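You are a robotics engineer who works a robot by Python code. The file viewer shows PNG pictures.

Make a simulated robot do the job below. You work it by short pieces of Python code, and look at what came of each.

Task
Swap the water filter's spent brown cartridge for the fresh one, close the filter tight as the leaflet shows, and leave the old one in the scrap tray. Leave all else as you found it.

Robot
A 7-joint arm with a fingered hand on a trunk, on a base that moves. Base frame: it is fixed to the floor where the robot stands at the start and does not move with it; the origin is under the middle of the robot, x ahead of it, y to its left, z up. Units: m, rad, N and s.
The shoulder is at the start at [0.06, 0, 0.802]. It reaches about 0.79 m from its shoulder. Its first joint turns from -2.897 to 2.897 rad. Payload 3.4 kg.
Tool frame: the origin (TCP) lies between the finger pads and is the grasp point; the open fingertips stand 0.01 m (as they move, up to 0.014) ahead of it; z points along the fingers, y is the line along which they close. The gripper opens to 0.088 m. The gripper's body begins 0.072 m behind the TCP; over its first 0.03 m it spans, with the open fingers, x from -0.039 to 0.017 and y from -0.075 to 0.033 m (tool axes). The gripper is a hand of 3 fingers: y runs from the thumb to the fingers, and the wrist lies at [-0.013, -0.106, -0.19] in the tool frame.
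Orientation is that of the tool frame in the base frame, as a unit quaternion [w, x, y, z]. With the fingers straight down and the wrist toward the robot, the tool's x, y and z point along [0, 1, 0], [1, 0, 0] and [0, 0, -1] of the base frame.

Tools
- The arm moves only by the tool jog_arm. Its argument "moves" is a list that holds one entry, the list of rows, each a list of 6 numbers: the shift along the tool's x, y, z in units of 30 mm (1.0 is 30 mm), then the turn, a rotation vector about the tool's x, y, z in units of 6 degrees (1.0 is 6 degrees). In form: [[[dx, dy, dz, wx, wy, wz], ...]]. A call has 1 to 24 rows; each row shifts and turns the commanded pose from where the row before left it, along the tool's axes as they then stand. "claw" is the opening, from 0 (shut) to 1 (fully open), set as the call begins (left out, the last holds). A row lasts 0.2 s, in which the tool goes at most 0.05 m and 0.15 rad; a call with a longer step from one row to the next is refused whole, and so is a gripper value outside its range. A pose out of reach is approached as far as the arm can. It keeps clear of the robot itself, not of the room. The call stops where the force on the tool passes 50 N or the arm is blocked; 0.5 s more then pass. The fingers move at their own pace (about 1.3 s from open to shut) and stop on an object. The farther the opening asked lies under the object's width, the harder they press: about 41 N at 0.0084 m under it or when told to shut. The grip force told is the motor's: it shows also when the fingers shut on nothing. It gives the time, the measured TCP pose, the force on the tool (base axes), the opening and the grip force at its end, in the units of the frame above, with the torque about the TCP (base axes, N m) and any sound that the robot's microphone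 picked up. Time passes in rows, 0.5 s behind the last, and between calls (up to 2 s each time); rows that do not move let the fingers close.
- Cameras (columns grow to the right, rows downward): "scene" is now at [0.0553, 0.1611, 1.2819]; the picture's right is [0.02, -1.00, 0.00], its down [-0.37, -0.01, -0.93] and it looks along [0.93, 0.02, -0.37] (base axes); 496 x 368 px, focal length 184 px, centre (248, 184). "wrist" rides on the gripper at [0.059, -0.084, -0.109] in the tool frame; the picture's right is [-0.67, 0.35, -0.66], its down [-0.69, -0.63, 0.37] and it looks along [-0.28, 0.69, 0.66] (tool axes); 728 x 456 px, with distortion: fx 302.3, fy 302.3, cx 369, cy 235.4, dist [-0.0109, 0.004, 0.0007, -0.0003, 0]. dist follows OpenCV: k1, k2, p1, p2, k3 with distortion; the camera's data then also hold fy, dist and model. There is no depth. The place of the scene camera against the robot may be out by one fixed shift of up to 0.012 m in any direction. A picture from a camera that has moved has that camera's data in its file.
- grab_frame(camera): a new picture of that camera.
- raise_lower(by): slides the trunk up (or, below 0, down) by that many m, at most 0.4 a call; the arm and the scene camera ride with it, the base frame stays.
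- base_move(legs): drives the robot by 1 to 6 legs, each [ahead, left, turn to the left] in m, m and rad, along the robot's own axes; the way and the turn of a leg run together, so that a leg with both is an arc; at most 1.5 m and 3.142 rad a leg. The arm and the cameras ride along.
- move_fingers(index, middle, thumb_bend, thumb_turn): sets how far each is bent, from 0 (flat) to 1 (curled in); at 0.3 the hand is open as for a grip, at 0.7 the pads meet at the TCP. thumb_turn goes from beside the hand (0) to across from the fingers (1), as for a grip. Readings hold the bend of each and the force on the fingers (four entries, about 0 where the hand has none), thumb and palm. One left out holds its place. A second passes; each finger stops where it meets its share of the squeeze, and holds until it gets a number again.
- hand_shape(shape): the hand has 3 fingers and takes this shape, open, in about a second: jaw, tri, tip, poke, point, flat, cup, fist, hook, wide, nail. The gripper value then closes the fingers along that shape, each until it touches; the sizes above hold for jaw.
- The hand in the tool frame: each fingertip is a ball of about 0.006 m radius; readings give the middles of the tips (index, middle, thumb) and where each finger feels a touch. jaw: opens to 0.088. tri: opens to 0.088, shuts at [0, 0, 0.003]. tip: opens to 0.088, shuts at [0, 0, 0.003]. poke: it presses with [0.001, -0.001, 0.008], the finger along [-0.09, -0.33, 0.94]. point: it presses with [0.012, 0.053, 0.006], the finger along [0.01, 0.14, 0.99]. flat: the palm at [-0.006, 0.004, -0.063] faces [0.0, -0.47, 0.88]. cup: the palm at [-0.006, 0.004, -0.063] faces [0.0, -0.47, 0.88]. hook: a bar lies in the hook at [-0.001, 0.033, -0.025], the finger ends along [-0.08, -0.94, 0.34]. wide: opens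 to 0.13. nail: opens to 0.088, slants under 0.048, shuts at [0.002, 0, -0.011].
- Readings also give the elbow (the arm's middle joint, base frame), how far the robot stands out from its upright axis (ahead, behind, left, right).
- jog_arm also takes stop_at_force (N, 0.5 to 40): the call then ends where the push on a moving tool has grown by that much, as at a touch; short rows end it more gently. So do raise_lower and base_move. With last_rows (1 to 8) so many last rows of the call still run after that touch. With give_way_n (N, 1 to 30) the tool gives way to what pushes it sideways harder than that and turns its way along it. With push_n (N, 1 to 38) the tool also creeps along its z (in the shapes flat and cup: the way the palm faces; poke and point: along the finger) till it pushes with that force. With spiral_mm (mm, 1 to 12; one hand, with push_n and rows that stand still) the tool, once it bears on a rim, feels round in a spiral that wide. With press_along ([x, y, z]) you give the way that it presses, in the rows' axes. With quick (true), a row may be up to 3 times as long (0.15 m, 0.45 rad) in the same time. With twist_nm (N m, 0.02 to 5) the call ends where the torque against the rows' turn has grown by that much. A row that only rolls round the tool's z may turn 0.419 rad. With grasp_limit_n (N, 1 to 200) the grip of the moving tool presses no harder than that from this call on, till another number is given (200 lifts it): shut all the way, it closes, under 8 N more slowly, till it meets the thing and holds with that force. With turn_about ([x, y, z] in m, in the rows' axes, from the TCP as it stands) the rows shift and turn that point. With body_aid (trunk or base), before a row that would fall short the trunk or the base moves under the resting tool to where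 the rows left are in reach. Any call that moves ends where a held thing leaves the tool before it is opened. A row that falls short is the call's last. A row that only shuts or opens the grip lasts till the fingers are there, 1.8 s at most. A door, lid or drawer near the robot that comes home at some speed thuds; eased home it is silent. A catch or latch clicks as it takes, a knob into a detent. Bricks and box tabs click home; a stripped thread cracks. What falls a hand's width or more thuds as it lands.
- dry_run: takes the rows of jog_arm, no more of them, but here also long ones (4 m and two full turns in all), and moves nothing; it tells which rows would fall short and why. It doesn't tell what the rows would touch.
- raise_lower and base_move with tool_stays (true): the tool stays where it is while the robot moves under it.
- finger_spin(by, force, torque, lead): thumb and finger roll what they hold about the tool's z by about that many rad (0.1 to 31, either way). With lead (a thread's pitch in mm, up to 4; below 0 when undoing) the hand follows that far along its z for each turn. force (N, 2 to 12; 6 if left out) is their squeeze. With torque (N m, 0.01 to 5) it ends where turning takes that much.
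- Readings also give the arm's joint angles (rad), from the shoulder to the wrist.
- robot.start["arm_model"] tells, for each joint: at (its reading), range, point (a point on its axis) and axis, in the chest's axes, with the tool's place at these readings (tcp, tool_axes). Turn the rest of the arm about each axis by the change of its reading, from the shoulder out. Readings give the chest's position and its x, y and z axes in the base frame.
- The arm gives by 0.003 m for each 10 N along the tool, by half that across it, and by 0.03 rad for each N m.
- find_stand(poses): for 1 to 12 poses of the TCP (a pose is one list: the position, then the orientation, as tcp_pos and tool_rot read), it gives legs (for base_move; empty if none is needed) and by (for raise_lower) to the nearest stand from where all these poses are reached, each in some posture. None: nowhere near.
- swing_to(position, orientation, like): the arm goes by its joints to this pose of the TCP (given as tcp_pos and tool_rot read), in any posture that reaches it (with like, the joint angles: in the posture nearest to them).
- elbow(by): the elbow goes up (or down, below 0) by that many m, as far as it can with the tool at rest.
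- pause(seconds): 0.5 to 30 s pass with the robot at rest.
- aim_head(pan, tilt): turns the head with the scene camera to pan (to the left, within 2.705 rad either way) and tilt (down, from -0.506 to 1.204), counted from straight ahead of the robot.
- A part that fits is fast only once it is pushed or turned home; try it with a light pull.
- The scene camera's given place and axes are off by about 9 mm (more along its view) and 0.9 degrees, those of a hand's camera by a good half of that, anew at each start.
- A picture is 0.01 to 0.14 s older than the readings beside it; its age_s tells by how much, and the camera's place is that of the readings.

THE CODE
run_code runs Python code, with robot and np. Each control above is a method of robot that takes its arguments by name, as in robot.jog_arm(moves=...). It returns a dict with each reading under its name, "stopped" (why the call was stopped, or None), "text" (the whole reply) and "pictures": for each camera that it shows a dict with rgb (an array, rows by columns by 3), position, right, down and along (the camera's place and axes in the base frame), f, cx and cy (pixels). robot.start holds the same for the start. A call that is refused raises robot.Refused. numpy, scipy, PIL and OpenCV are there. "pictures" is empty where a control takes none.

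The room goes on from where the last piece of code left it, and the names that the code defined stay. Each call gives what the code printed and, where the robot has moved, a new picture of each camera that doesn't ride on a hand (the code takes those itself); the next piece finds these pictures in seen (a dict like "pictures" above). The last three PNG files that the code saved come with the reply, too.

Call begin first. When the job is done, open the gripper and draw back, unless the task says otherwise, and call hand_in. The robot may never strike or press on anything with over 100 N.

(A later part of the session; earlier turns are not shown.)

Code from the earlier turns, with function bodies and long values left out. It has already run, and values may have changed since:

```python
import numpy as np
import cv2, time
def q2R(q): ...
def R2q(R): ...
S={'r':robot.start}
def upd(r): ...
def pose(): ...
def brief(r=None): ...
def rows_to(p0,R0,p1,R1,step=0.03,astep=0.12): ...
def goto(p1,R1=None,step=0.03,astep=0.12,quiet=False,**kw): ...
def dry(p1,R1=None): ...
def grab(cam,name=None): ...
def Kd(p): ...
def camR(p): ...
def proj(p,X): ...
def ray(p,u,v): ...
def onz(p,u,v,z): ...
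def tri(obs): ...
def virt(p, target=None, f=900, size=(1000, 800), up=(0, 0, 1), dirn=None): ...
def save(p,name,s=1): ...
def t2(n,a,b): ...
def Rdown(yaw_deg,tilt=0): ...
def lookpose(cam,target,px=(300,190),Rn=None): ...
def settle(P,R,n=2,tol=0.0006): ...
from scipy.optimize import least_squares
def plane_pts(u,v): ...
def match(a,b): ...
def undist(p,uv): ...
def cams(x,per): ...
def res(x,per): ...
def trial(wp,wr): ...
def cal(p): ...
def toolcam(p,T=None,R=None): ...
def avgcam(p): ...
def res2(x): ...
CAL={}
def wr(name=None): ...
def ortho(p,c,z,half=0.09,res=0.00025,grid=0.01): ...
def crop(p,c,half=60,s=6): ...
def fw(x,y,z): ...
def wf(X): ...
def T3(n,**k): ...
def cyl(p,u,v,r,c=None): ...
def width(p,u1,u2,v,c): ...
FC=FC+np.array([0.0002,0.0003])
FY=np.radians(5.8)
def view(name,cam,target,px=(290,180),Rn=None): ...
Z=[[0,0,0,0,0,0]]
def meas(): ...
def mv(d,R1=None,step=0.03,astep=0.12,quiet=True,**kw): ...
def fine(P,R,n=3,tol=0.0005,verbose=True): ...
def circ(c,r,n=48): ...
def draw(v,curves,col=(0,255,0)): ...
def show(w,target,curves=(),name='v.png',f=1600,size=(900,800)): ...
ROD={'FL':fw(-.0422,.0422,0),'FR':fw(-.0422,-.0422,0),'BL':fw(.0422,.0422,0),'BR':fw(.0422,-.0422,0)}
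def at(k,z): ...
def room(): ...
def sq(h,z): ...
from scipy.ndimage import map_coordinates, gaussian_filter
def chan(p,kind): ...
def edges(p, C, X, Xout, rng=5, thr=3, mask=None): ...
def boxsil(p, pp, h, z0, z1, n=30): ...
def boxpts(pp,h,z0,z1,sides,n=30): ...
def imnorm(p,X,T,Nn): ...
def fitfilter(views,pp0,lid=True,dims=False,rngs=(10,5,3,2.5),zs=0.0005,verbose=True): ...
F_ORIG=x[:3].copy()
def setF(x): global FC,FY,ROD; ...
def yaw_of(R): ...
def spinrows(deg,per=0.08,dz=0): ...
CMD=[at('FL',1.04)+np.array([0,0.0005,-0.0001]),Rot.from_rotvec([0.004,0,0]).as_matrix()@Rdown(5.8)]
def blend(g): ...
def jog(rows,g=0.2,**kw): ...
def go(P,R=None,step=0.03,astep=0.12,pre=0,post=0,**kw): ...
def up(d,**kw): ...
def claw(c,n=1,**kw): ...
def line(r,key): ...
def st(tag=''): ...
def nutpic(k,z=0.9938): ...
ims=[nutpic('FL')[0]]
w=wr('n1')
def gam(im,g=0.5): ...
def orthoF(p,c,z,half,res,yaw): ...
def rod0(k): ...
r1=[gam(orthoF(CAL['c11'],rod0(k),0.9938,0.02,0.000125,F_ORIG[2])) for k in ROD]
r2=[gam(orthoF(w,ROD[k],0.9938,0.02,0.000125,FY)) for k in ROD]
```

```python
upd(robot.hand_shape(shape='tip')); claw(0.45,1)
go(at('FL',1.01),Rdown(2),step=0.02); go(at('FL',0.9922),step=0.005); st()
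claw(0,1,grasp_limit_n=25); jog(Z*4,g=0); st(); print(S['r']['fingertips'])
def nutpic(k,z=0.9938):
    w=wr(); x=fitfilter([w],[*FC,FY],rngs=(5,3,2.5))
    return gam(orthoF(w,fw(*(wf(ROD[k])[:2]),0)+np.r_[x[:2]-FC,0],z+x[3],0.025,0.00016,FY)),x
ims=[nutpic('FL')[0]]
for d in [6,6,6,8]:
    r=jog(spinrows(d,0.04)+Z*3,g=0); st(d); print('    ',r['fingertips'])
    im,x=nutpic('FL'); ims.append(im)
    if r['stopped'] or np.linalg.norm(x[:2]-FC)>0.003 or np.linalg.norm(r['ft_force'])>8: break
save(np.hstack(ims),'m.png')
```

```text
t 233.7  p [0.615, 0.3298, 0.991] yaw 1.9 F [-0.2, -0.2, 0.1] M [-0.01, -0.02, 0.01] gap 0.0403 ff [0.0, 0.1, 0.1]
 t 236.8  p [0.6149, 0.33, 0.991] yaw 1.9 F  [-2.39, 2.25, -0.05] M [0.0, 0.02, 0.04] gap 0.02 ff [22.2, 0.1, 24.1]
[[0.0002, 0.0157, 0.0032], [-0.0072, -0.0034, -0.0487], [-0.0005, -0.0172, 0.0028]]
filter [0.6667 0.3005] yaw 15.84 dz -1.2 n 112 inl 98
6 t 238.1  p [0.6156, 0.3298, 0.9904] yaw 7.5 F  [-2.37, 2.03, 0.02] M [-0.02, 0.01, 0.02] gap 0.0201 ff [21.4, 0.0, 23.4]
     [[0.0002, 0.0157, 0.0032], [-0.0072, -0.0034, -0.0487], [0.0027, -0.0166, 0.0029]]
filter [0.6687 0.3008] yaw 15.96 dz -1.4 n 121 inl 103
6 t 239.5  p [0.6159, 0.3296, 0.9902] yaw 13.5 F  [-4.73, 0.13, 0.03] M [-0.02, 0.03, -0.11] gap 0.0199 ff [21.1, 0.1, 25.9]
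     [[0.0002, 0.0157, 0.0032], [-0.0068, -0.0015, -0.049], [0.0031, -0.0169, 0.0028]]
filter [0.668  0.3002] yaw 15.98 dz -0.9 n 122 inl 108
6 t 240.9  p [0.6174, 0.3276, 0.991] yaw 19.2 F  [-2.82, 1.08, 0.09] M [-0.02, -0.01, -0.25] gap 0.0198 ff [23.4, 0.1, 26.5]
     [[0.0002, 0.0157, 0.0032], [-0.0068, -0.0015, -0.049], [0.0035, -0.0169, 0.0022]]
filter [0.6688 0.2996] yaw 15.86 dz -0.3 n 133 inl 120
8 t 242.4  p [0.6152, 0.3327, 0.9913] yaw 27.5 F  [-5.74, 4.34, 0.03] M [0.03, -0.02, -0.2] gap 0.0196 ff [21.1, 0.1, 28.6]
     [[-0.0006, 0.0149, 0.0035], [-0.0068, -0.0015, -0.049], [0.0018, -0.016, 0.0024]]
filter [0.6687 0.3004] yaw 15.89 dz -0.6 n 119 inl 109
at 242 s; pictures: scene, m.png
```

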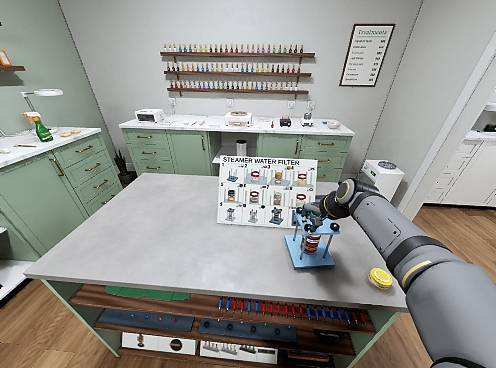

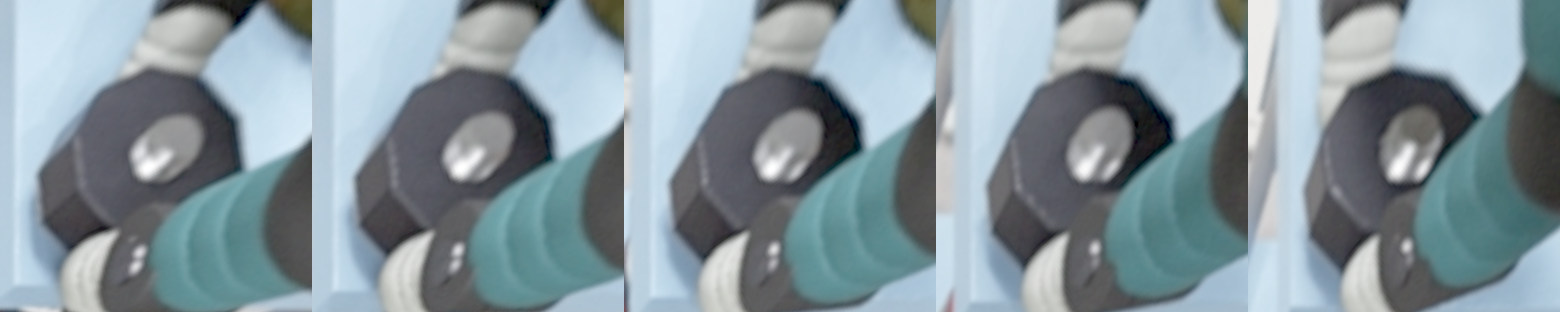

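```python
claw(0.5,1); up(0.012,step=0.012)
CMD[0]=CMD[0]*0+at('FL',CMD[0][2])+np.array([0,0,0])
go(at('FL',1.004),Rdown(-3)); st()
go(at('FL',0.9932),step=0.005); st(); print((CMD[0]*1000).round(1),ROD['FL'])
claw(0,1,grasp_limit_n=200); jog(Z*4,g=0); st(); print(S['r']['fingertips'])
ims=[nutpic('FL')[0]]
for d in [14,8,8]:
    r=jog(spinrows(d,0.07),g=0); st(d); print('    ',r['fingertips'])
    im,x=nutpic('FL'); ims.append(im)
    if r['stopped'] or np.linalg.norm(x[:2]-FC)>0.003 or np.linalg.norm(r['ft_force'])>10: break
save(np.hstack(ims),'m.png')
```

```text
t 247.5  p [0.6157, 0.3301, 1.0049] yaw -3.2 F [0.2, -0.2, -0.6] M [0.03, 0.01, -0.03] gap 0.0439 ff [0.1, 0.0, 0.0]
 t 248.5  p [0.6168, 0.3289, 0.9925] yaw -3.2 F [0.6, -0.4, 0.7] M [-0.01, -0.02, -0.01] gap 0.0439 ff [0.0, 0.0, 0.0]
[616.3 329.1 993.1] [0.61622808 0.32912374 0.        ]
 t 251.1  p [0.6147, 0.3295, 0.9932] yaw -3.2 F  [-2.93, 1.22, -0.06] M [0.01, 0.01, 0.02] gap 0.0198 ff [33.3, 0.1, 36.0]
[[0.0, 0.0167, 0.0035], [-0.0071, -0.0017, -0.0493], [-0.0014, -0.0156, 0.0015]]
filter [0.6682 0.2999] yaw 15.92 dz -0.7 n 104 inl 83
14 t 252.5  p [0.616, 0.3276, 0.9924] yaw 10.7 F [-3.9, -3.5, 0.4] M [-0.05, -0.01, -0.06] gap 0.0195 ff [31.2, 0.0, 35.6]
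     [[0.0, 0.0167, 0.0035], [-0.0071, -0.0017, -0.0493], [0.0039, -0.016, 0.0022]]
filter [0.6681 0.2996] yaw 15.99 dz -0.4 n 129 inl 111
8 t 253.4  p [0.6169, 0.3275, 0.9927] yaw 18.4 F [-4.7, -5.3, 0.0] M [0.0, 0.03, -0.12] gap 0.0194 ff [31.6, 0.0, 36.8]
     [[0.0, 0.0167, 0.0035], [-0.0071, -0.0017, -0.0493], [0.0061, -0.0149, 0.0016]]
filter [0.6681 0.3001] yaw 15.9 dz -1.1 n 125 inl 114
8 t 254.3  p [0.617, 0.327, 0.9923] yaw 26.0 F [-2.2, -6.2, 0.5] M [-0.02, -0.02, -0.36] gap 0.0199 ff [36.0, 0.1, 38.7]
     [[-0.0002, 0.0171, 0.0025], [-0.0071, -0.0017, -0.0493], [0.0075, -0.0148, 0.0015]]
filter [0.6685 0.2991] yaw 15.93 dz -0.1 n 121 inl 116
at 254 s; pictures: scene, m.png
```

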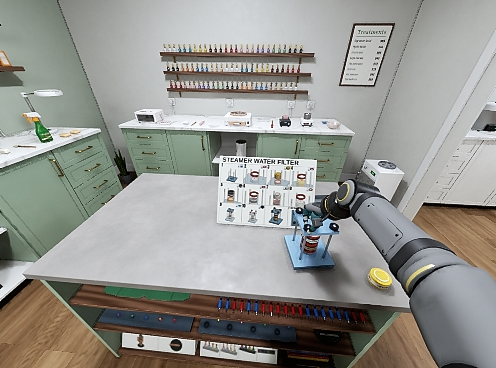

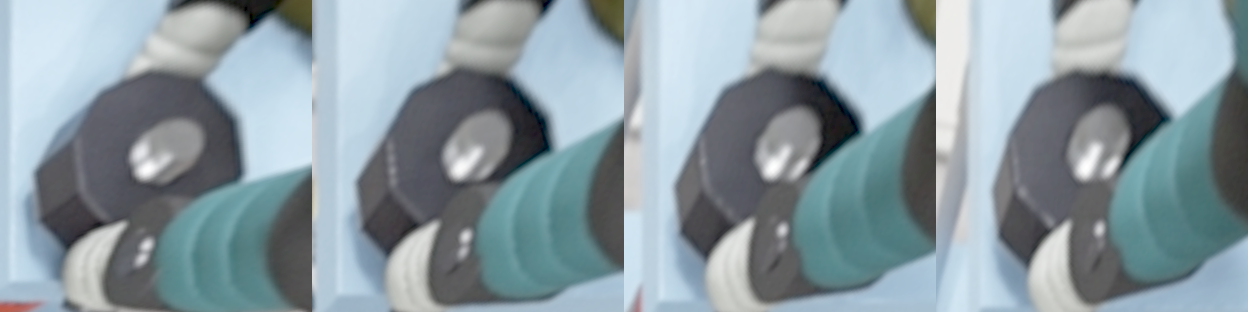

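```python
ims=[]
for d in [6,6,6,6]:
    r=jog(spinrows(d,0.06),g=0); st(d); print('    ',r['fingertips'])
    im,x=nutpic('FL'); ims.append(im)
    if r['stopped'] or np.linalg.norm(x[:2]-FC)>0.003 or np.linalg.norm(r['ft_force'])>12: break
save(np.hstack(ims),'m.png')
```

```text
6 t 255.2  p [0.6172, 0.3272, 0.9926] yaw 31.6 F [-3.9, -3.4, 0.2] M [-0.01, -0.05, -0.5] gap 0.02 ff [37.5, 0.1, 41.4]
     [[-0.0002, 0.0171, 0.0025], [-0.0071, -0.0017, -0.0493], [0.0082, -0.0137, 0.0013]]
filter [0.6686 0.301 ] yaw 15.96 dz 0.3 n 120 inl 111
6 t 256.2  p [0.6156, 0.3278, 0.9931] yaw 38.6 F [-2.8, -2.4, 1.1] M [0.02, -0.01, -0.05] gap 0.0197 ff [31.8, 0.1, 34.4]
     [[0.0002, 0.0149, 0.0017], [-0.0071, -0.0017, -0.0493], [0.0072, -0.0111, 0.0006]]
filter [0.6678 0.3003] yaw 16.08 dz 0.5 n 113 inl 96
6 t 257.3  p [0.6175, 0.3278, 0.9927] yaw 44.4 F [-2.1, -3.5, -0.3] M [-0.03, -0.05, -0.16] gap 0.019 ff [32.0, 0.0, 32.6]
     [[0.0002, 0.0149, 0.0017], [-0.0071, -0.0017, -0.0493], [0.0093, -0.0101, -0.0007]]
filter [0.6697 0.3006] yaw 16.03 dz -0.0 n 98 inl 83
6 t 258.6 stopped in row 2: the held thing left the tool; the commanded pose is now the measured one p [0.6151, 0.325, 1.0038] yaw 50.6 F [-4.7, -11.7, 32.0] M [-0.19, -0.07, -0.03] gap 0.0063 ff [10.8, 0.0, 9.4]
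     [[0.0032, -0.0067, -0.0023], [-0.0082, -0.0029, -0.0397], [0.0121, -0.0013, -0.0001]]
filter [0.6649 0.2993] yaw 18.91 dz -0.0 n 87 inl 77
at 259 s; pictures: scene, m.png
```

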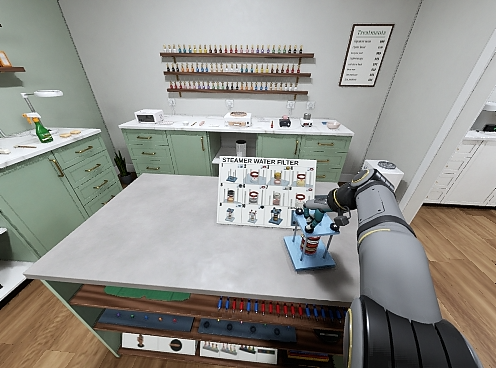

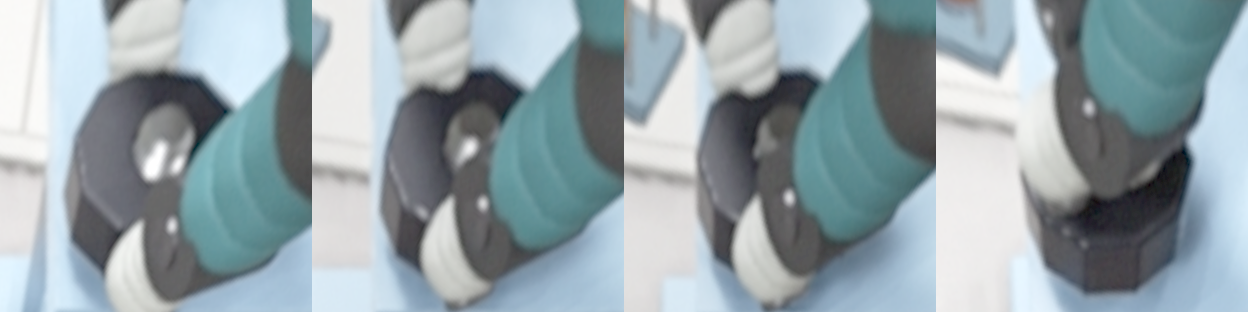

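```python
up(0.025,step=0.0125); st(); claw(0.5,1)
go(at('FL',1.05),Rdown(16)); st()
w=wr('n2'); x=fitfilter([w],[*FC,FY+0.03],rngs=(10,5,3,2.5)); setF(x)
save(np.hstack([gam(orthoF(w,ROD[k],0.9938,0.02,0.000125,FY)) for k in ['FL','BL']]),'m.png')
v=show(w,fw(0,0,0.95),[circ(at(k,0.9938),0.0132) for k in ROD],f=700,size=(700,650))
```

```text
!! off cmd by [  1.3   4.5 -10.3]
 t 259.7  p [0.6164, 0.3295, 1.0185] yaw 50.5 F [-0.6, -0.6, 0.6] M [-0.02, 0.01, -0.03] gap 0.0002 ff [0.0, 0.0, 0.0]
 t 262.6  p [0.6182, 0.3298, 1.0512] yaw 15.7 F [0.8, -0.3, 0.6] M [0.01, 0.02, 0.0] gap 0.0445 ff [0.0, 0.0, 0.0]
filter [0.6658 0.2981] yaw 18.41 dz -2.3 n 114 inl 85
at 263 s; pictures: scene, m.png, v.png
```

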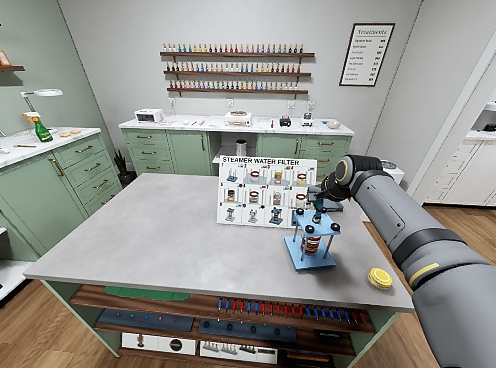

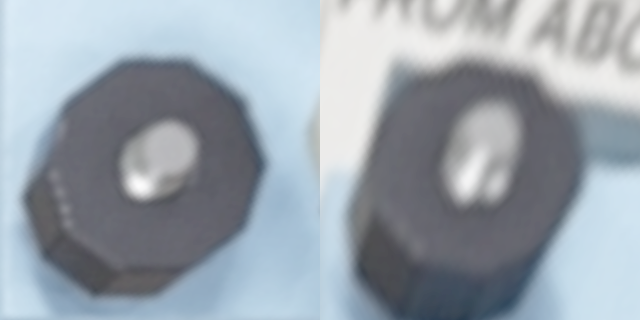

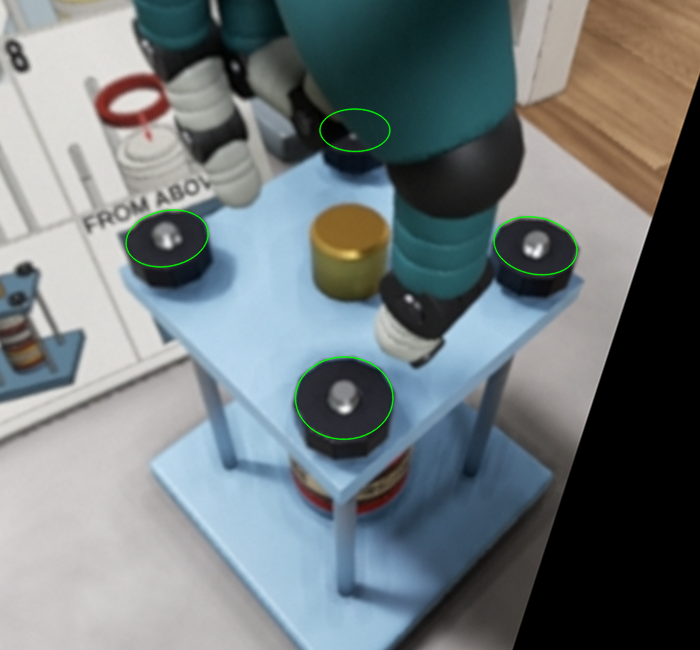

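```python
upd(robot.hand_shape(shape='tri')); claw(0.45,1)
go(at('FL',1.012),Rdown(-10)); w=wr(); x=fitfilter([w],[*FC,FY],rngs=(5,3,2.5)); setF(x)
go(at('FL',0.9922),step=0.005); st()
claw(0,1,grasp_limit_n=8); st(); print(S['r']['fingertips'])
ims=[nutpic('FL')[0]]
for d in [12,15,30,30]:
    r=jog(spinrows(d,0.07),g=0); st(d); print('    ',r['fingertips'])
    im,x=nutpic('FL'); ims.append(im)
    if r['stopped'] or np.linalg.norm(x[:2]-FC)>0.003 or np.linalg.norm(r['ft_force'])>6 or abs(r['moment'][2])>0.15: break
save(np.hstack(ims),'m.png')
```

```text
filter [0.6656 0.2987] yaw 18.46 dz -1.5 n 108 inl 99
 t 267.9  p [0.6123, 0.3236, 0.9927] yaw -9.8 F [-0.8, -0.4, 0.2] M [-0.01, -0.02, 0.01] gap 0.0389 ff [0.0, 0.0, 0.0]
 t 269.4  p [0.6118, 0.3241, 0.994] yaw -9.8 F  [-0.25, 0.37, 2.23] M [-0.02, 0.08, 0.04] gap 0.0099 ff [0.1, 0.1, 0.1]
[[0.0084, 0.0125, 0.0041], [-0.0067, 0.0118, 0.0038], [-0.0005, -0.0163, 0.0045]]
filter [0.6665 0.2987] yaw 18.41 dz -1.6 n 107 inl 84
12 t 270.6  p [0.6123, 0.3234, 0.9938] yaw 1.8 F [-0.3, -1.5, 4.1] M [-0.01, -0.01, -0.12] gap 0.0093 ff [5.7, 4.0, 10.6]
     [[0.008, 0.0124, 0.0046], [-0.0069, 0.0086, 0.0027], [0.0024, -0.0148, 0.0029]]
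filter [0.6652 0.2983] yaw 18.41 dz -0.8 n 113 inl 90
15 t 272.0  p [0.6128, 0.3223, 0.9941] yaw 16.4 F [1.1, -6.2, 4.3] M [-0.03, 0.18, -0.12] gap 0.0081 ff [8.6, 4.2, 0.0]
     [[0.0078, 0.0128, 0.0042], [-0.0069, 0.0086, 0.0027], [0.0006, -0.0136, 0.0027]]
filter [0.666  0.2982] yaw 18.4 dz -0.5 n 126 inl 112
at 272 s; pictures: scene, m.png
```

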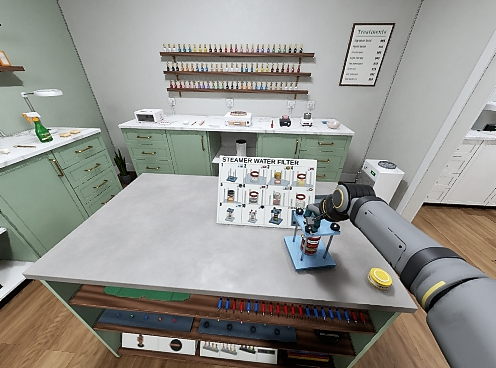

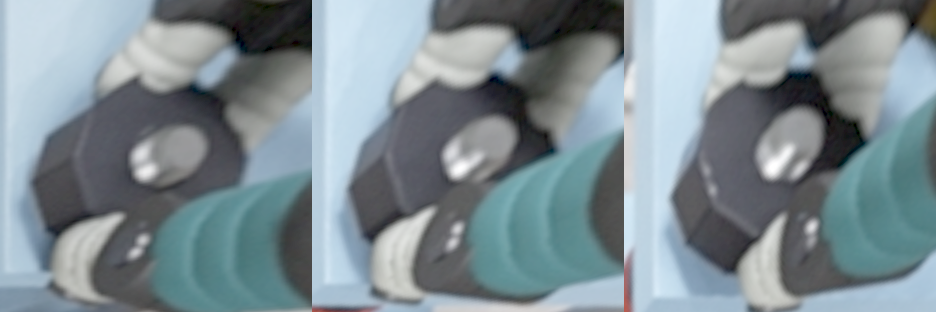

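```python
r=upd(robot.pause(seconds=0.5)); print(r['text'])
w=wr(); v=virt(w,at('FL',0.99),f=1500,size=(900,700)); save(gam(v['rgb'],0.7),'v.png')
```

```text
time_s: 272.5
tcp_pos: [0.6128, 0.3223, 0.9941]
tool_rot: [0.004, 0.599, 0.801, 0.0]
ft_force: [3.2, -5.2, 0.6]
mean force: [3.35, -5.65, 2.13]
moment: [0.0, 0.0, -0.1]
finger_gap: 0.0082
finger_force: 8.3
shape: tri
bend: [0.62, 0.68, 0.66, 1.0]
finger forces: [8.1, 5.7, 0.0, 0.1, 8.1, 0.0]
fingertips: [[0.0078, 0.0128, 0.0042], [-0.0069, 0.0086, 0.0027], [-0.001, -0.0143, 0.0034]]
touch: [[0.0088, 0.0132, 0.0042], [-0.0071, 0.0085, 0.0031], [-0.0012, -0.0138, 0.0033]]
joint angles: [-1.047, -0.244, -0.99, 1.824, -0.143, 0.808, -0.113]
elbow: [0.208, 0.226, 1.1846]
trunk travel left (down, up): [-0.401, 0.189]
robot x, y, heading: [0.1363, 0.271, 0.111]
stands out: [0.522, 0.275, 0.279, 0.278]
chest position: [0.1387, 0.2701, 0.9262]
chest axes: [[0.9939, 0.1103, 0.0003], [-0.1103, 0.9939, 0.0004], [-0.0002, -0.0004, 1.0]]
head pan, tilt: [0.101, 0.55]
at 273 s; pictures: scene, v.png
```

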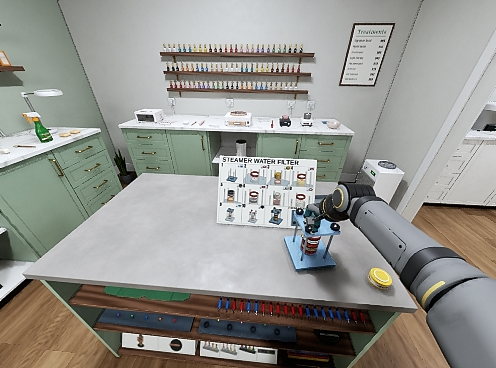

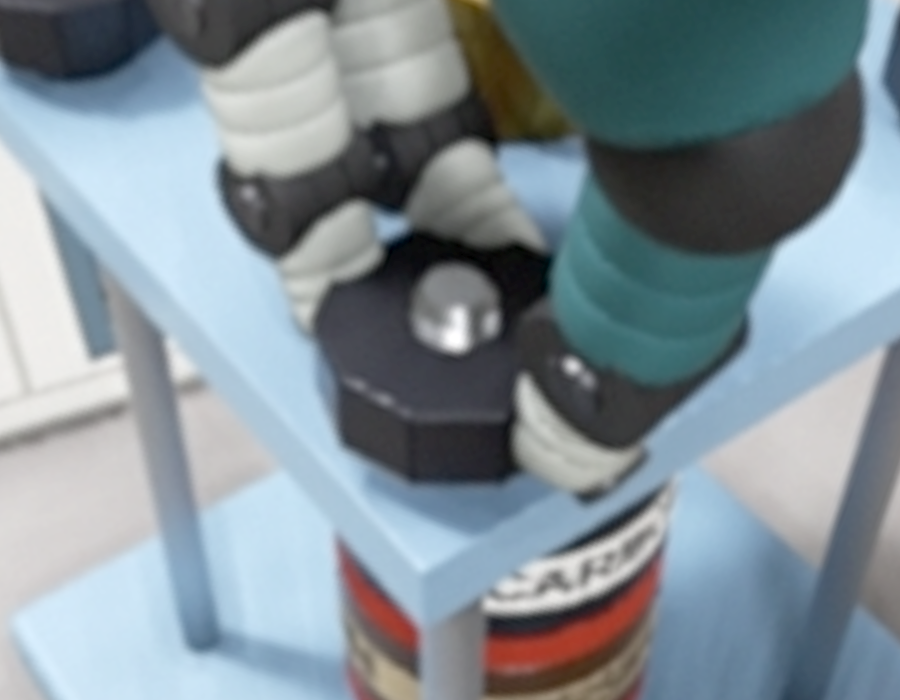

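```python
claw(0.45,1); st()
go(at('FL',0.9918),Rdown(-10),step=0.004); st(); print((CMD[0]*1000).round(1))
for c in [0.31,0.26,0.22]:
    r=claw(c,3,grasp_limit_n=4); st(c); print('    ',r['fingertips'],line(r,'touch'),r['finger_force'])
ims=[nutpic('FL')[0]]
for d in [15,30,45]:
    r=jog(spinrows(d,0.07),g=0); st(d); print('    ',r['fingertips'],line(r,'touch'))
    im,x=nutpic('FL'); ims.append(im)
    if r['stopped'] or np.linalg.norm(x[:2]-FC)>0.003 or np.linalg.norm(r['ft_force'])>6 or abs(r['moment'][2])>0.15: break
save(np.hstack(ims),'m.png')
```

```text
t 274.3  p [0.6114, 0.3229, 0.9942] yaw 16.4 F  [0.87, -2.0, 1.12] M [-0.01, -0.01, -0.02] gap 0.0401 ff [0.0, 0.0, 0.0]
 t 275.7  p [0.6125, 0.3243, 0.9911] yaw -10.1 F [-0.2, -0.8, 0.5] M [-0.03, -0.02, 0.0] gap 0.0394 ff [0.1, 0.0, 0.0]
[612.3 325.2 991.7]
0.31 t 276.8  p [0.6122, 0.3244, 0.9911] yaw -10.0 F  [-0.18, -0.02, 0.09] M [-0.03, 0.01, -0.02] gap 0.026 ff [0.1, 0.0, 0.7]
     [[0.0087, 0.0179, 0.0028], [-0.0077, 0.0181, 0.0028], [0.0005, -0.0199, 0.0015]]  [-, -, [0.0001, -0.0135, 0.001]] 0.1
0.26 t 278.6  p [0.6121, 0.3241, 0.9911] yaw -10.0 F  [-0.8, 0.17, 1.09] M [0.03, -0.03, -0.01] gap 0.022 ff [1.2, 0.5, 0.3]
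     [[0.0076, 0.0161, 0.0031], [-0.0076, 0.0158, 0.003], [0.0, -0.018, 0.0018]]  [[0.0047, 0.0114, 0.0034], [-0.0048, 0.0123, 0.0033], [0.0001, -0.0142, 0.0019]] 1.3
0.22 t 279.4  p [0.6121, 0.3241, 0.9908] yaw -10.0 F  [-0.15, 0.44, 2.69] M [0.0, 0.02, 0.03] gap 0.0209 ff [2.2, 1.2, 2.0]
     [[0.0076, 0.0161, 0.0031], [-0.0076, 0.0158, 0.003], [-0.0003, -0.0161, 0.0021]]  [[0.005, 0.012, 0.0034], [-0.0048, 0.0115, 0.003], [0.0005, -0.0139, 0.0017]] 2.7
filter [0.6654 0.2979] yaw 18.63 dz -0.7 n 102 inl 90
15 t 280.8  p [0.6126, 0.3246, 0.9909] yaw 4.8 F [-1.0, 1.0, 4.1] M [-0.01, 0.12, -0.05] gap 0.0202 ff [2.0, 2.3, 0.0]
     [[0.0076, 0.0161, 0.0031], [-0.009, 0.0146, 0.0031], [0.0011, -0.0155, 0.0024]]  [[0.0061, 0.0115, 0.0025], [-0.0046, 0.0108, 0.0026], -]
filter [0.6655 0.2983] yaw 18.5 dz -1.3 n 107 inl 92
30 t 283.0  p [0.613, 0.3232, 0.9919] yaw 35.0 F [3.4, -3.4, 2.5] M [-0.08, -0.01, 0.02] gap 0.0204 ff [2.4, 1.5, 1.7]
     [[0.0068, 0.0171, 0.0031], [-0.0081, 0.014, 0.0023], [0.0001, -0.0167, 0.0028]]  [[0.0061, 0.0127, 0.0038], [-0.0049, 0.0119, 0.0036], [0.0, -0.0142, 0.0018]]
filter [0.6652 0.2982] yaw 18.52 dz -0.5 n 107 inl 96
45 t 286.1  p [0.6132, 0.3251, 0.991] yaw 80.1 F [2.3, 1.6, 4.7] M [-0.01, 0.0, -0.07] gap 0.0214 ff [3.0, 1.3, 0.1]
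     [[0.0087, 0.0182, 0.003], [-0.0085, 0.0142, 0.003], [-0.0001, -0.0152, 0.0013]]  [[0.0052, 0.0127, 0.0036], [-0.0076, 0.0119, 0.0032], -]
filter [0.6659 0.2997] yaw 18.36 dz -0.9 n 73 inl 61
at 286 s; pictures: scene, m.png
```

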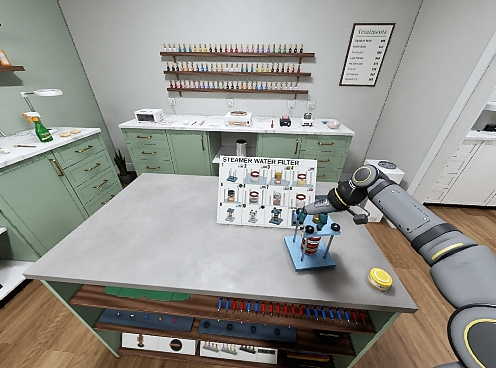

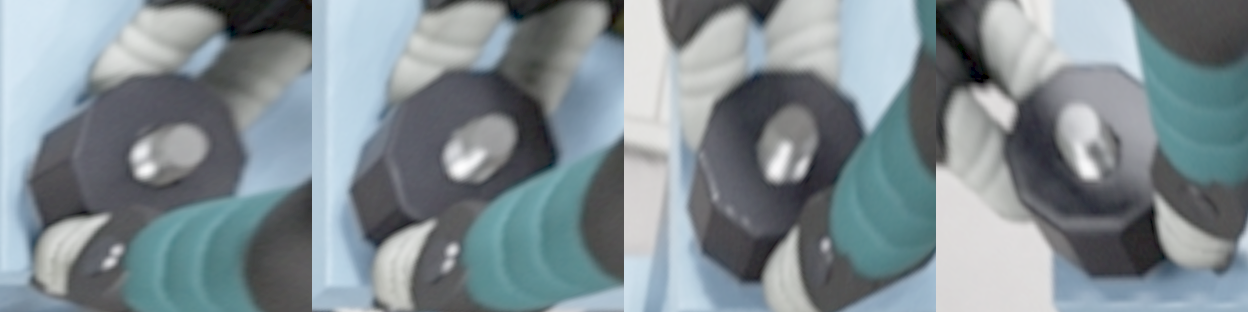

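```python
def turn_to(yaw,P,per,**kw):
    return go(P,Rdown(yaw),step=0.01,astep=per,**kw)
def stroke(k,z0,z1,y0,y1,cl=0.24,per=0.085,verbose=True):
    turn_to(y0,at(k,z0),0.14,pre=1,claw=0.42)
    claw(cl,1,grasp_limit_n=4)
    if verbose: st('  shut')
    r=turn_to(y1,at(k,z1),per,g=0)
    if verbose: st('  end ')
    return r
t0=time.time()
z=0.9928
for i in range(4):
    r=stroke('FL',z,z+0.0004,-35,75); z+=0.0004
    if r['stopped'] or np.linalg.norm(r['ft_force'])>8: break
print(time.time()-t0)
turn_to(18,at('FL',z),0.14,pre=1,claw=0.5)
w=wr(); x=fitfilter([w],[*FC,FY],rngs=(5,3,2.5))
v=show(w,at('FL',0.99),[circ(at('FL',0.9938),0.0132),circ(at('FL',0.998),0.003)],f=1400,size=(700,550)); save(gam(v['ov'],0.7),'v.png')
```

```text
shut t 292.8  p [0.6123, 0.3253, 0.9909] yaw -35.2 F  [-0.04, 0.21, 0.41] M [0.03, 0.0, 0.01] gap 0.023 ff [1.6, 0.0, 0.4]
  end  t 298.0  p [0.6135, 0.3247, 0.9915] yaw 75.1 F [1.5, 1.8, -0.7] M [-0.01, -0.03, 0.0] gap 0.0165 ff [2.2, 0.4, 1.0]
  shut t 304.2  p [0.6128, 0.326, 0.9925] yaw -34.7 F  [-0.79, 0.52, 0.36] M [-0.02, 0.03, -0.04] gap 0.0222 ff [0.6, 0.7, 0.0]
  end  t 309.5  p [0.6133, 0.3259, 0.9923] yaw 75.1 F [2.4, 1.9, 2.3] M [-0.02, 0.02, -0.05] gap 0.0209 ff [1.9, 1.0, 0.0]
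  shut t 315.3  p [0.6131, 0.3249, 0.9926] yaw -35.1 F  [-0.57, 0.77, -0.2] M [0.0, 0.01, -0.03] gap 0.0251 ff [1.5, 0.0, 2.9]
  end  t 320.4  p [0.6131, 0.3241, 0.993] yaw 74.7 F [1.4, 2.6, 1.1] M [0.0, 0.0, -0.04] gap 0.0207 ff [2.6, 0.0, 0.4]
  shut t 326.4  p [0.6125, 0.3245, 0.9924] yaw -35.1 F  [-0.88, 0.44, 0.32] M [0.01, 0.0, 0.02] gap 0.0214 ff [0.4, 0.3, 1.7]
  end  t 331.5  p [0.6129, 0.3252, 0.9928] yaw 74.9 F [2.0, 1.0, 2.2] M [-0.05, 0.0, -0.03] gap 0.0205 ff [1.7, 0.5, 0.3]
203.54080748558044
filter [0.6653 0.2987] yaw 18.43 dz -0.1 n 120 inl 108
at 335 s; pictures: scene, v.png
```

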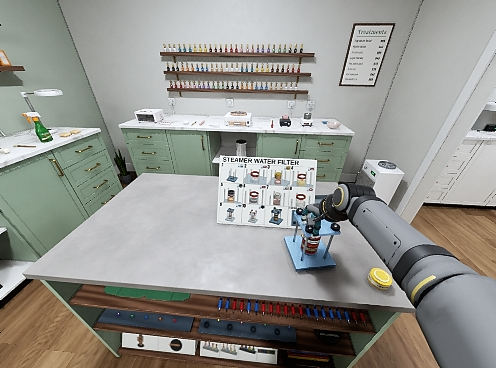

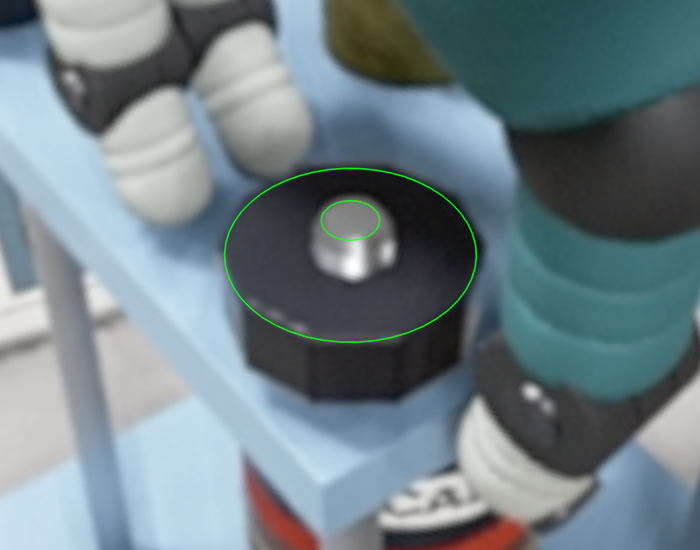

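```python
def nutang(w,c,z=0.9938,verbose=False):
    # fit 10-gon prism silhouette (top face far side, bottom of knurl near side) to dark/blue edges
    C=chan(w,'dark'); B=chan(w,'blue'); cam=w['position']
    va=np.arctan2(c[1]-cam[1],c[0]-cam[0])
    th=va+np.radians(np.arange(-180,180,3.)); far=np.cos(th-va)>0
    keep=np.abs(np.cos(th-va))>0.25; th=th[keep]; far=far[keep]
    zz=np.where(far,z,z-0.008); d=np.c_[np.cos(th),np.sin(th),0*th]
    X=np.array([c[0],c[1],0])+0.013*d+np.c_[0*th,0*th,zz]
    n=imnorm(w,X,np.c_[-np.sin(th),np.cos(th),0*th],d)
    ok,u=edges(w,C,X,n,5,thr=14)
    o=u+3*n; ok&=map_coordinates(B,[o[:,1],o[:,0]],order=1)>15
    P=np.array([onz(w,*uv,zi) for uv,zi in zip(u,zz)])[ok]
    if len(P)<12: return None
    best=None
    for a0 in np.radians([0,12,24]):
        def f(y):
            q=P[:,:2]-y[:2]; r=np.hypot(*q.T); t=(np.arctan2(q[:,1],q[:,0])-y[2])%(np.pi/5)-np.pi/10
            return np.r_[(r*np.cos(t)-y[3])*1000,(y[3]-0.0126)*2000,(y[:2]-c[:2])*200]
        s=least_squares(f,[c[0],c[1],a0,0.0126],loss='cauchy',f_scale=0.15,x_scale=[.001,.001,.1,.001])
        if best is None or s.cost<best.cost: best=s
    y=best.x; a=np.degrees(y[2]-FY)%36
    return round(a,1),len(P),round(float(np.median(np.abs(best.fun))),2),((y[:2]-c[:2])*1000).round(1)
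print('n1',nutang(CAL['n1'],np.array([0.6162,0.3291])),'n2',nutang(CAL['n2'],ROD['FL']),'now',nutang(w,ROD['FL']))
t0=time.time()
upd(robot.hand_shape(shape='tip')); claw(0.45,1)
go(at('FL',0.9922),step=0.004); print(time.time()-t0)
r=claw(0.1,2,grasp_limit_n=8); st(); print('    ',r['fingertips'],line(r,'touch'),r['finger_force'])
ims=[]
for d in [10,10,10,10]:
    r=jog(spinrows(d,0.07),g=0); st(d); print('    ',r['fingertips'],line(r,'touch'))
    w=wr(); print('    ang',nutang(w,ROD['FL'])); ims.append(gam(orthoF(w,ROD['FL'],0.9938,0.025,0.00016,FY)))
    if r['stopped'] or np.linalg.norm(r['ft_force'])>8 : break
save(np.hstack(ims),'m.png'); print(time.time()-t0)
```

```text
n1 (np.float64(3.7), 102, 0.08, array([-0.5,  0.3])) n2 (np.float64(17.7), 102, 0.09, array([-0.7,  0. ])) now (np.float64(19.5), 86, 0.09, array([-0.3, -0.1]))
6.5369462966918945
 t 339.6  p [0.6127, 0.3243, 0.9911] yaw 18.0 F  [-0.75, -0.7, 1.37] M [-0.05, 0.03, -0.02] gap 0.019 ff [6.5, 0.1, 6.5]
     [[0.0005, 0.013, 0.0032], [-0.0066, -0.0033, -0.0466], [-0.0005, -0.0146, 0.0019]]  [[0.0004, 0.013, 0.0025], -, [0.0, -0.0138, 0.0011]] 8.2
10 t 340.8  p [0.6129, 0.3238, 0.9924] yaw 27.9 F [1.4, -1.4, -0.3] M [-0.02, 0.01, -0.11] gap 0.0191 ff [6.9, 0.0, 6.2]
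     [[-0.0003, 0.0144, 0.0035], [-0.0069, -0.0025, -0.0499], [0.0011, -0.0135, 0.0018]]  [[-0.0001, 0.0139, 0.0032], -, [0.0015, -0.0129, 0.0016]]
    ang (np.float64(20.3), 57, 0.11, array([ 0.2, -0.4]))
10 t 341.8  p [0.6113, 0.3237, 0.9901] yaw 37.7 F [0.1, -2.2, 1.8] M [-0.1, -0.1, -0.17] gap 0.0191 ff [0.1, 0.0, 0.0]
     [[-0.0003, 0.0144, 0.0035], [-0.0069, -0.0025, -0.0499], [0.0023, -0.0138, 0.0021]] None
    ang (np.float64(26.8), 56, 0.13, array([ 0.3, -1. ]))
10 t 343.1  p [0.6118, 0.325, 0.9915] yaw 47.8 F [-1.2, -0.2, 0.0] M [-0.01, 0.02, -0.04] gap 0.019 ff [7.0, 0.1, 7.1]
     [[-0.0003, 0.0144, 0.0035], [-0.0069, -0.0025, -0.0499], [0.0023, -0.0138, 0.0021]]  [[-0.0004, 0.0135, 0.0029], -, [0.0019, -0.0139, 0.0015]]
    ang (np.float64(35.8), 45, 0.1, array([-0.4, -0.5]))
10 t 344.3  p [0.6128, 0.3246, 0.9914] yaw 57.5 F [1.8, -1.7, 0.0] M [0.0, 0.01, -0.17] gap 0.0191 ff [9.2, 0.0, 8.9]
     [[-0.0003, 0.0144, 0.0035], [-0.0069, -0.0025, -0.0499], [0.0041, -0.0138, 0.0022]]  [[-0.0001, 0.0143, 0.0027], -, [0.0033, -0.0139, 0.0023]]
    ang (np.float64(0.2), 41, 0.06, array([-0. , -0.1]))
55.32197690010071
at 344 s; pictures: scene, m.png
```

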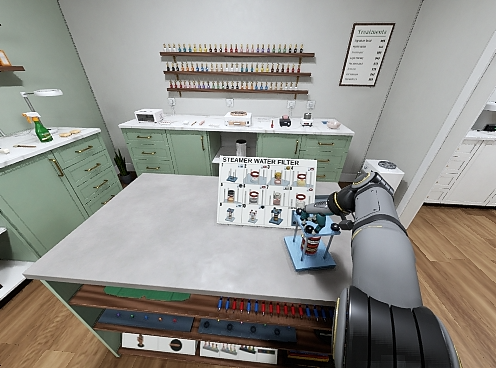

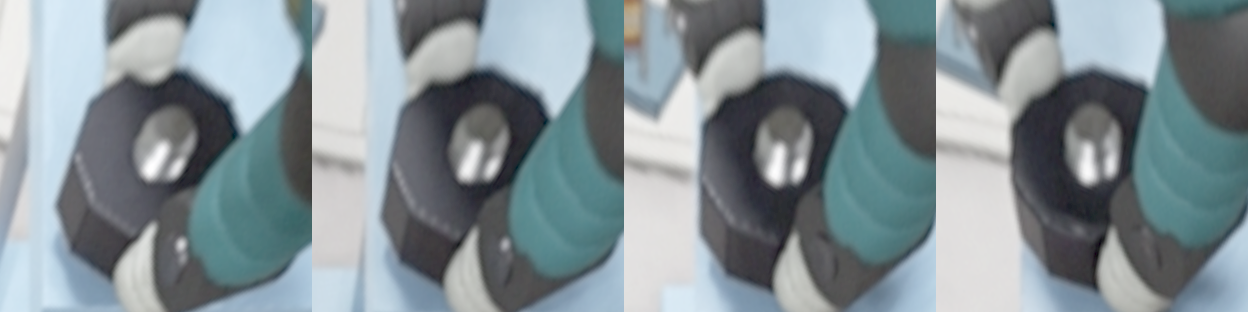

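```python
def now(): return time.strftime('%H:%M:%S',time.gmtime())
print(now())
turn_to(-35,at('FL',0.9925),0.14,pre=1,claw=0.42); st(); print(now())
w=wr(); print(now(),'    ang',nutang(w,ROD['FL']))
r=claw(0.1,1,grasp_limit_n=10); st(); print('    ',r['fingertips'],now())
for d in [20,20,20,20,20]:
    r=jog(spinrows(d,0.07),g=0); st(d); print('    ',r['fingertips'],now())
    w=wr(); print('    ang',nutang(w,ROD['FL']),now())
    if r['stopped'] or np.linalg.norm(r['ft_force'])>8 : break
```

```text
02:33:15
 t 348.4  p [0.6132, 0.325, 0.9912] yaw -35.5 F [-0.6, 0.1, -0.2] M [0.02, 0.03, -0.03] gap 0.0364 ff [0.0, 0.0, 0.1]
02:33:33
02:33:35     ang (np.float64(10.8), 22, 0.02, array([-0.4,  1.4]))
 t 349.8  p [0.6132, 0.3249, 0.9915] yaw -35.1 F  [-0.58, 0.09, 1.22] M [0.01, 0.04, -0.04] gap 0.0163 ff [7.6, 0.0, 9.7]
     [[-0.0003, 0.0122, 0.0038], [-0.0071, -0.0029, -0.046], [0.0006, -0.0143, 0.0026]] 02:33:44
20 t 351.4  p [0.613, 0.3247, 0.9913] yaw -15.2 F [-1.5, 0.2, 0.0] M [-0.03, -0.03, -0.04] gap 0.0169 ff [8.3, 0.1, 10.2]
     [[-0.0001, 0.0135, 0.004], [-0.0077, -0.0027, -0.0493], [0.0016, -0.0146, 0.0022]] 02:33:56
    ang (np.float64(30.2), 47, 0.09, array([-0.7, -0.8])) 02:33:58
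20 t 353.0  p [0.6134, 0.3247, 0.9915] yaw 4.8 F [-1.3, -1.2, 2.8] M [-0.01, -0.03, -0.1] gap 0.0158 ff [8.5, 0.0, 10.4]
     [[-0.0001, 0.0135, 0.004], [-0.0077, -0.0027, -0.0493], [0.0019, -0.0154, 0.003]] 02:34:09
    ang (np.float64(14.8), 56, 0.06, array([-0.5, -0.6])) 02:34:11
20 t 354.6  p [0.614, 0.3251, 0.9915] yaw 24.9 F [-1.1, 0.8, 0.4] M [0.0, -0.01, -0.03] gap 0.0155 ff [9.0, 0.0, 9.8]
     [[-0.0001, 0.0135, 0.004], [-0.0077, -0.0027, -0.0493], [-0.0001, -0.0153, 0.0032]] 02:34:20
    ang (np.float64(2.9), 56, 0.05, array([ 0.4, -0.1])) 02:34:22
20 t 356.1  p [0.6123, 0.3245, 0.9911] yaw 44.7 F [0.3, 1.5, 0.8] M [-0.01, 0.01, -0.04] gap 0.0155 ff [10.3, 0.0, 9.1]
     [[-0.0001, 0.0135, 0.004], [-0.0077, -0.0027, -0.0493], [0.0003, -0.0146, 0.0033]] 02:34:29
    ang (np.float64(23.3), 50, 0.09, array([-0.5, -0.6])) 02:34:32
20 t 357.5  p [0.6136, 0.3257, 0.9919] yaw 64.9 F [-1.8, -0.1, 1.2] M [0.01, 0.01, 0.01] gap 0.0154 ff [9.5, 0.0, 9.5]
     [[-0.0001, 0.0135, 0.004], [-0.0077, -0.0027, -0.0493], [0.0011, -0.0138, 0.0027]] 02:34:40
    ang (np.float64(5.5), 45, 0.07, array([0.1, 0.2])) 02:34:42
at 358 s; pictures: scene
```

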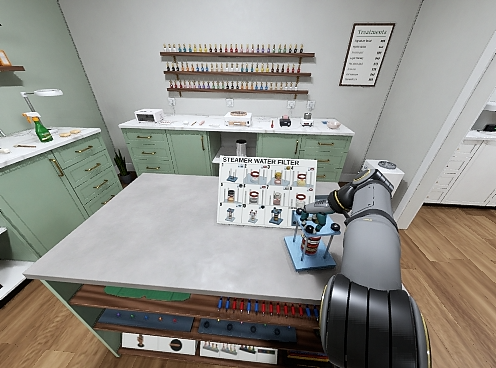

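```python
turn_to(20,at('FL',0.993),0.14,pre=1,claw=0.42); st()
w=wr(); print(now(),'    ang',nutang(w,ROD['FL']))
r=upd(robot.finger_spin(by=-0.45,force=6)); brief(); print(now(),r['fingertips'])
w=wr(); print('    ang',nutang(w,ROD['FL'])); x=fitfilter([w],[*FC,FY],rngs=(5,3,2.5))
v=show(w,at('FL',0.99),[circ(at('FL',0.9938),0.0132),circ(at('FL',0.998),0.003)],f=1400,size=(700,550)); save(gam(v['ov'],0.7),'v.png')
```

```text
t 360.6  p [0.6139, 0.3256, 0.9923] yaw 19.8 F [0.2, -0.7, 0.3] M [0.02, 0.0, 0.01] gap 0.0372 ff [0.1, 0.1, 0.0]
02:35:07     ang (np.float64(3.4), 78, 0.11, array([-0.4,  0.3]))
t 369.7 stop None pos [0.6139, 0.3251, 0.9915] q [-0.001, 0.574, 0.819, 0.0] F [0.0, -0.7, -0.2] M [-0.01, 0.02, -0.03] gap 0.033 gf 0.1 J [-0.962, -0.185, -0.96, 1.808, 0.017, 0.815, -0.284]
   > mean force: [-0.01, -0.23, -0.12]
   > fingers rolled: -0.419
   > strokes: 3
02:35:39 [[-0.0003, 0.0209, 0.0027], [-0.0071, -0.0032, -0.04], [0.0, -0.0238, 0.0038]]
    ang (np.float64(25.6), 72, 0.1, array([-0.9, -0.1]))
filter [0.6657 0.2985] yaw 18.43 dz -1.7 n 127 inl 114
at 370 s; pictures: scene, v.png
```

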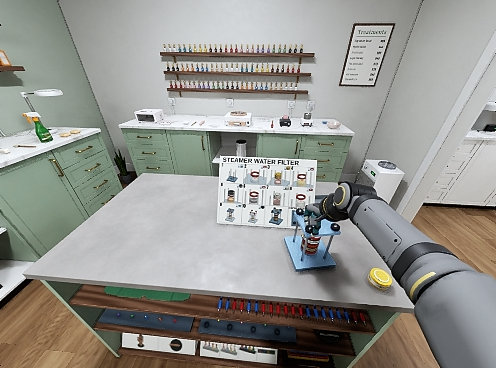

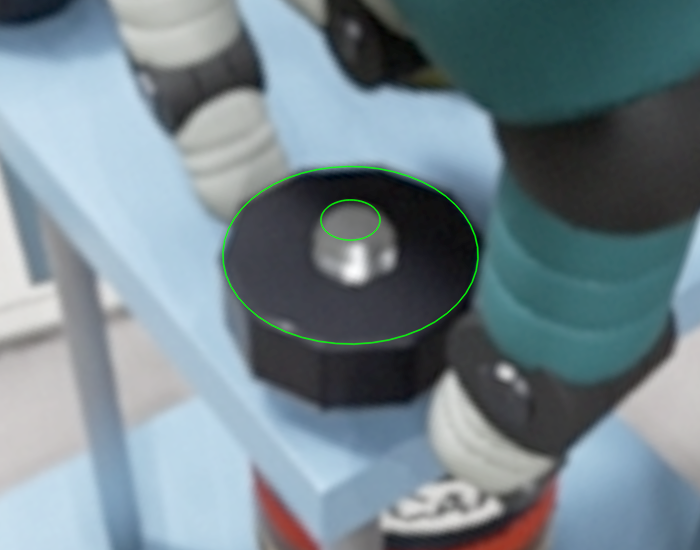

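```python
def stroke(k,z0,z1,y0,y1,per=0.12,F=7,cl=0.12,op=0.42,verbose=True,back=0.149,**kw):
    r=turn_to(y0,at(k,z0),back,pre=1,claw=op)
    if r['stopped']: return r
    r=claw(cl,1,grasp_limit_n=F)
    r=turn_to(y1,at(k,z1),per,g=0,**kw)
    if verbose: st('  end ')
    return r
print(now())
z=0.9930
for i in range(4):
    r=stroke('FL',z,z+0.0005,-55,80); z+=0.0005
    if r['stopped'] or np.linalg.norm(r['ft_force'])>8: break
print(now())
turn_to(18,at('FL',z),0.149,pre=1,claw=0.5)
w=wr(); x=fitfilter([w],[*FC,FY],rngs=(5,3,2.5)); print(nutang(w,ROD['FL']))
v=show(w,at('FL',0.99),[circ(at('FL',0.9938),0.0132),circ(at('FL',0.998),0.003)],f=1400,size=(700,550)); save(gam(v['ov'],0.7),'v.png')
```

```text
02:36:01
  end  t 378.5  p [0.611, 0.3248, 0.993] yaw 79.8 F [-4.9, 0.9, -3.2] M [0.01, -0.01, -0.05] gap 0.0127 ff [7.2, 0.1, 8.1]
  end  t 389.6  p [0.6124, 0.325, 0.9937] yaw 79.9 F [-1.2, -0.1, 1.4] M [0.02, 0.01, -0.03] gap 0.0227 ff [6.1, 0.0, 5.9]
  end  t 400.9  p [0.612, 0.3263, 0.9945] yaw 79.9 F [-3.4, 2.8, -0.8] M [0.02, 0.0, -0.04] gap 0.0183 ff [8.4, 0.0, 6.0]
  end  t 412.4  p [0.6118, 0.3244, 0.994] yaw 79.7 F [-1.1, 1.5, 0.5] M [0.02, 0.02, -0.01] gap 0.0214 ff [7.7, 0.1, 6.3]
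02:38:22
filter [0.6654 0.2989] yaw 18.4 dz 0.0 n 115 inl 105
(np.float64(32.6), 56, 0.07, array([ 1.8, -0.8]))
at 416 s; pictures: scene, v.png
```

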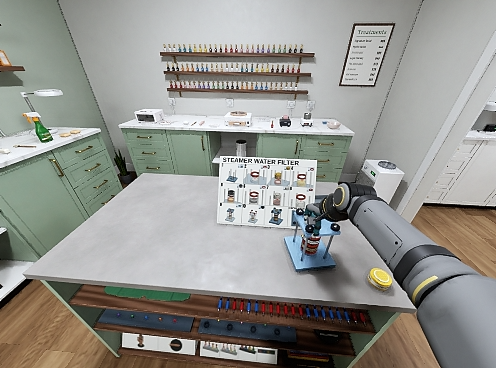

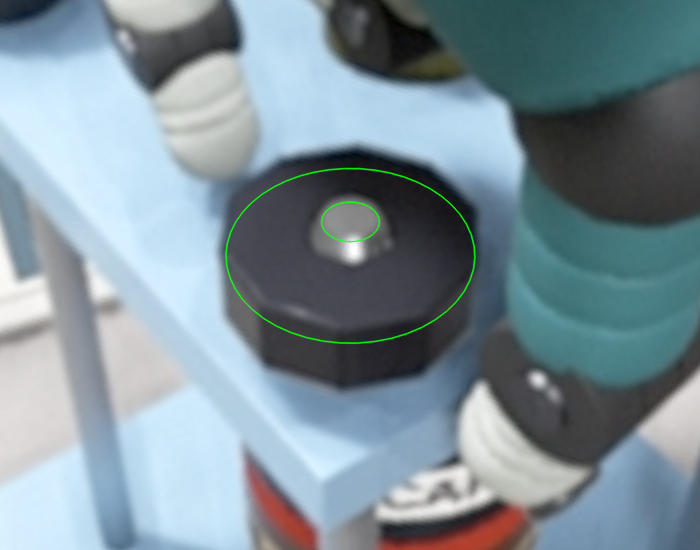

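```python
up(0.035,step=0.02)
def reach(k,z,y0,y1):
    rows=rows_to(CMD[0],CMD[1],at(k,z),Rdown(15),0.1,0.3); out=[]
    for y in (y0,y1):
        r2=rows+rows_to(at(k,z),Rdown(15),at(k,z),Rdown(y),0.1,np.radians(5)+1e-6)
        t=robot.dry_run(moves=[r2])['text'].split('\n')[0]; out.append((len(rows),t[:110]))
    return out
for k in ROD:
    print(k,reach(k,1.0,-65,90))
```

```text
FL [(1, 'every row is in reach'), (1, 'every row is in reach')]
FR [(1, 'every row is in reach'), (1, 'every row is in reach')]
BL [(1, 'every row is in reach'), (1, 'every row is in reach')]
BR [(2, 'every row is in reach'), (2, 'would fall short: row 15, 16, 17 (row 15: the arm is stretched; short by 0.002 m and 0.122 rad; the last pose ')]
at 417 s; pictures: scene
```

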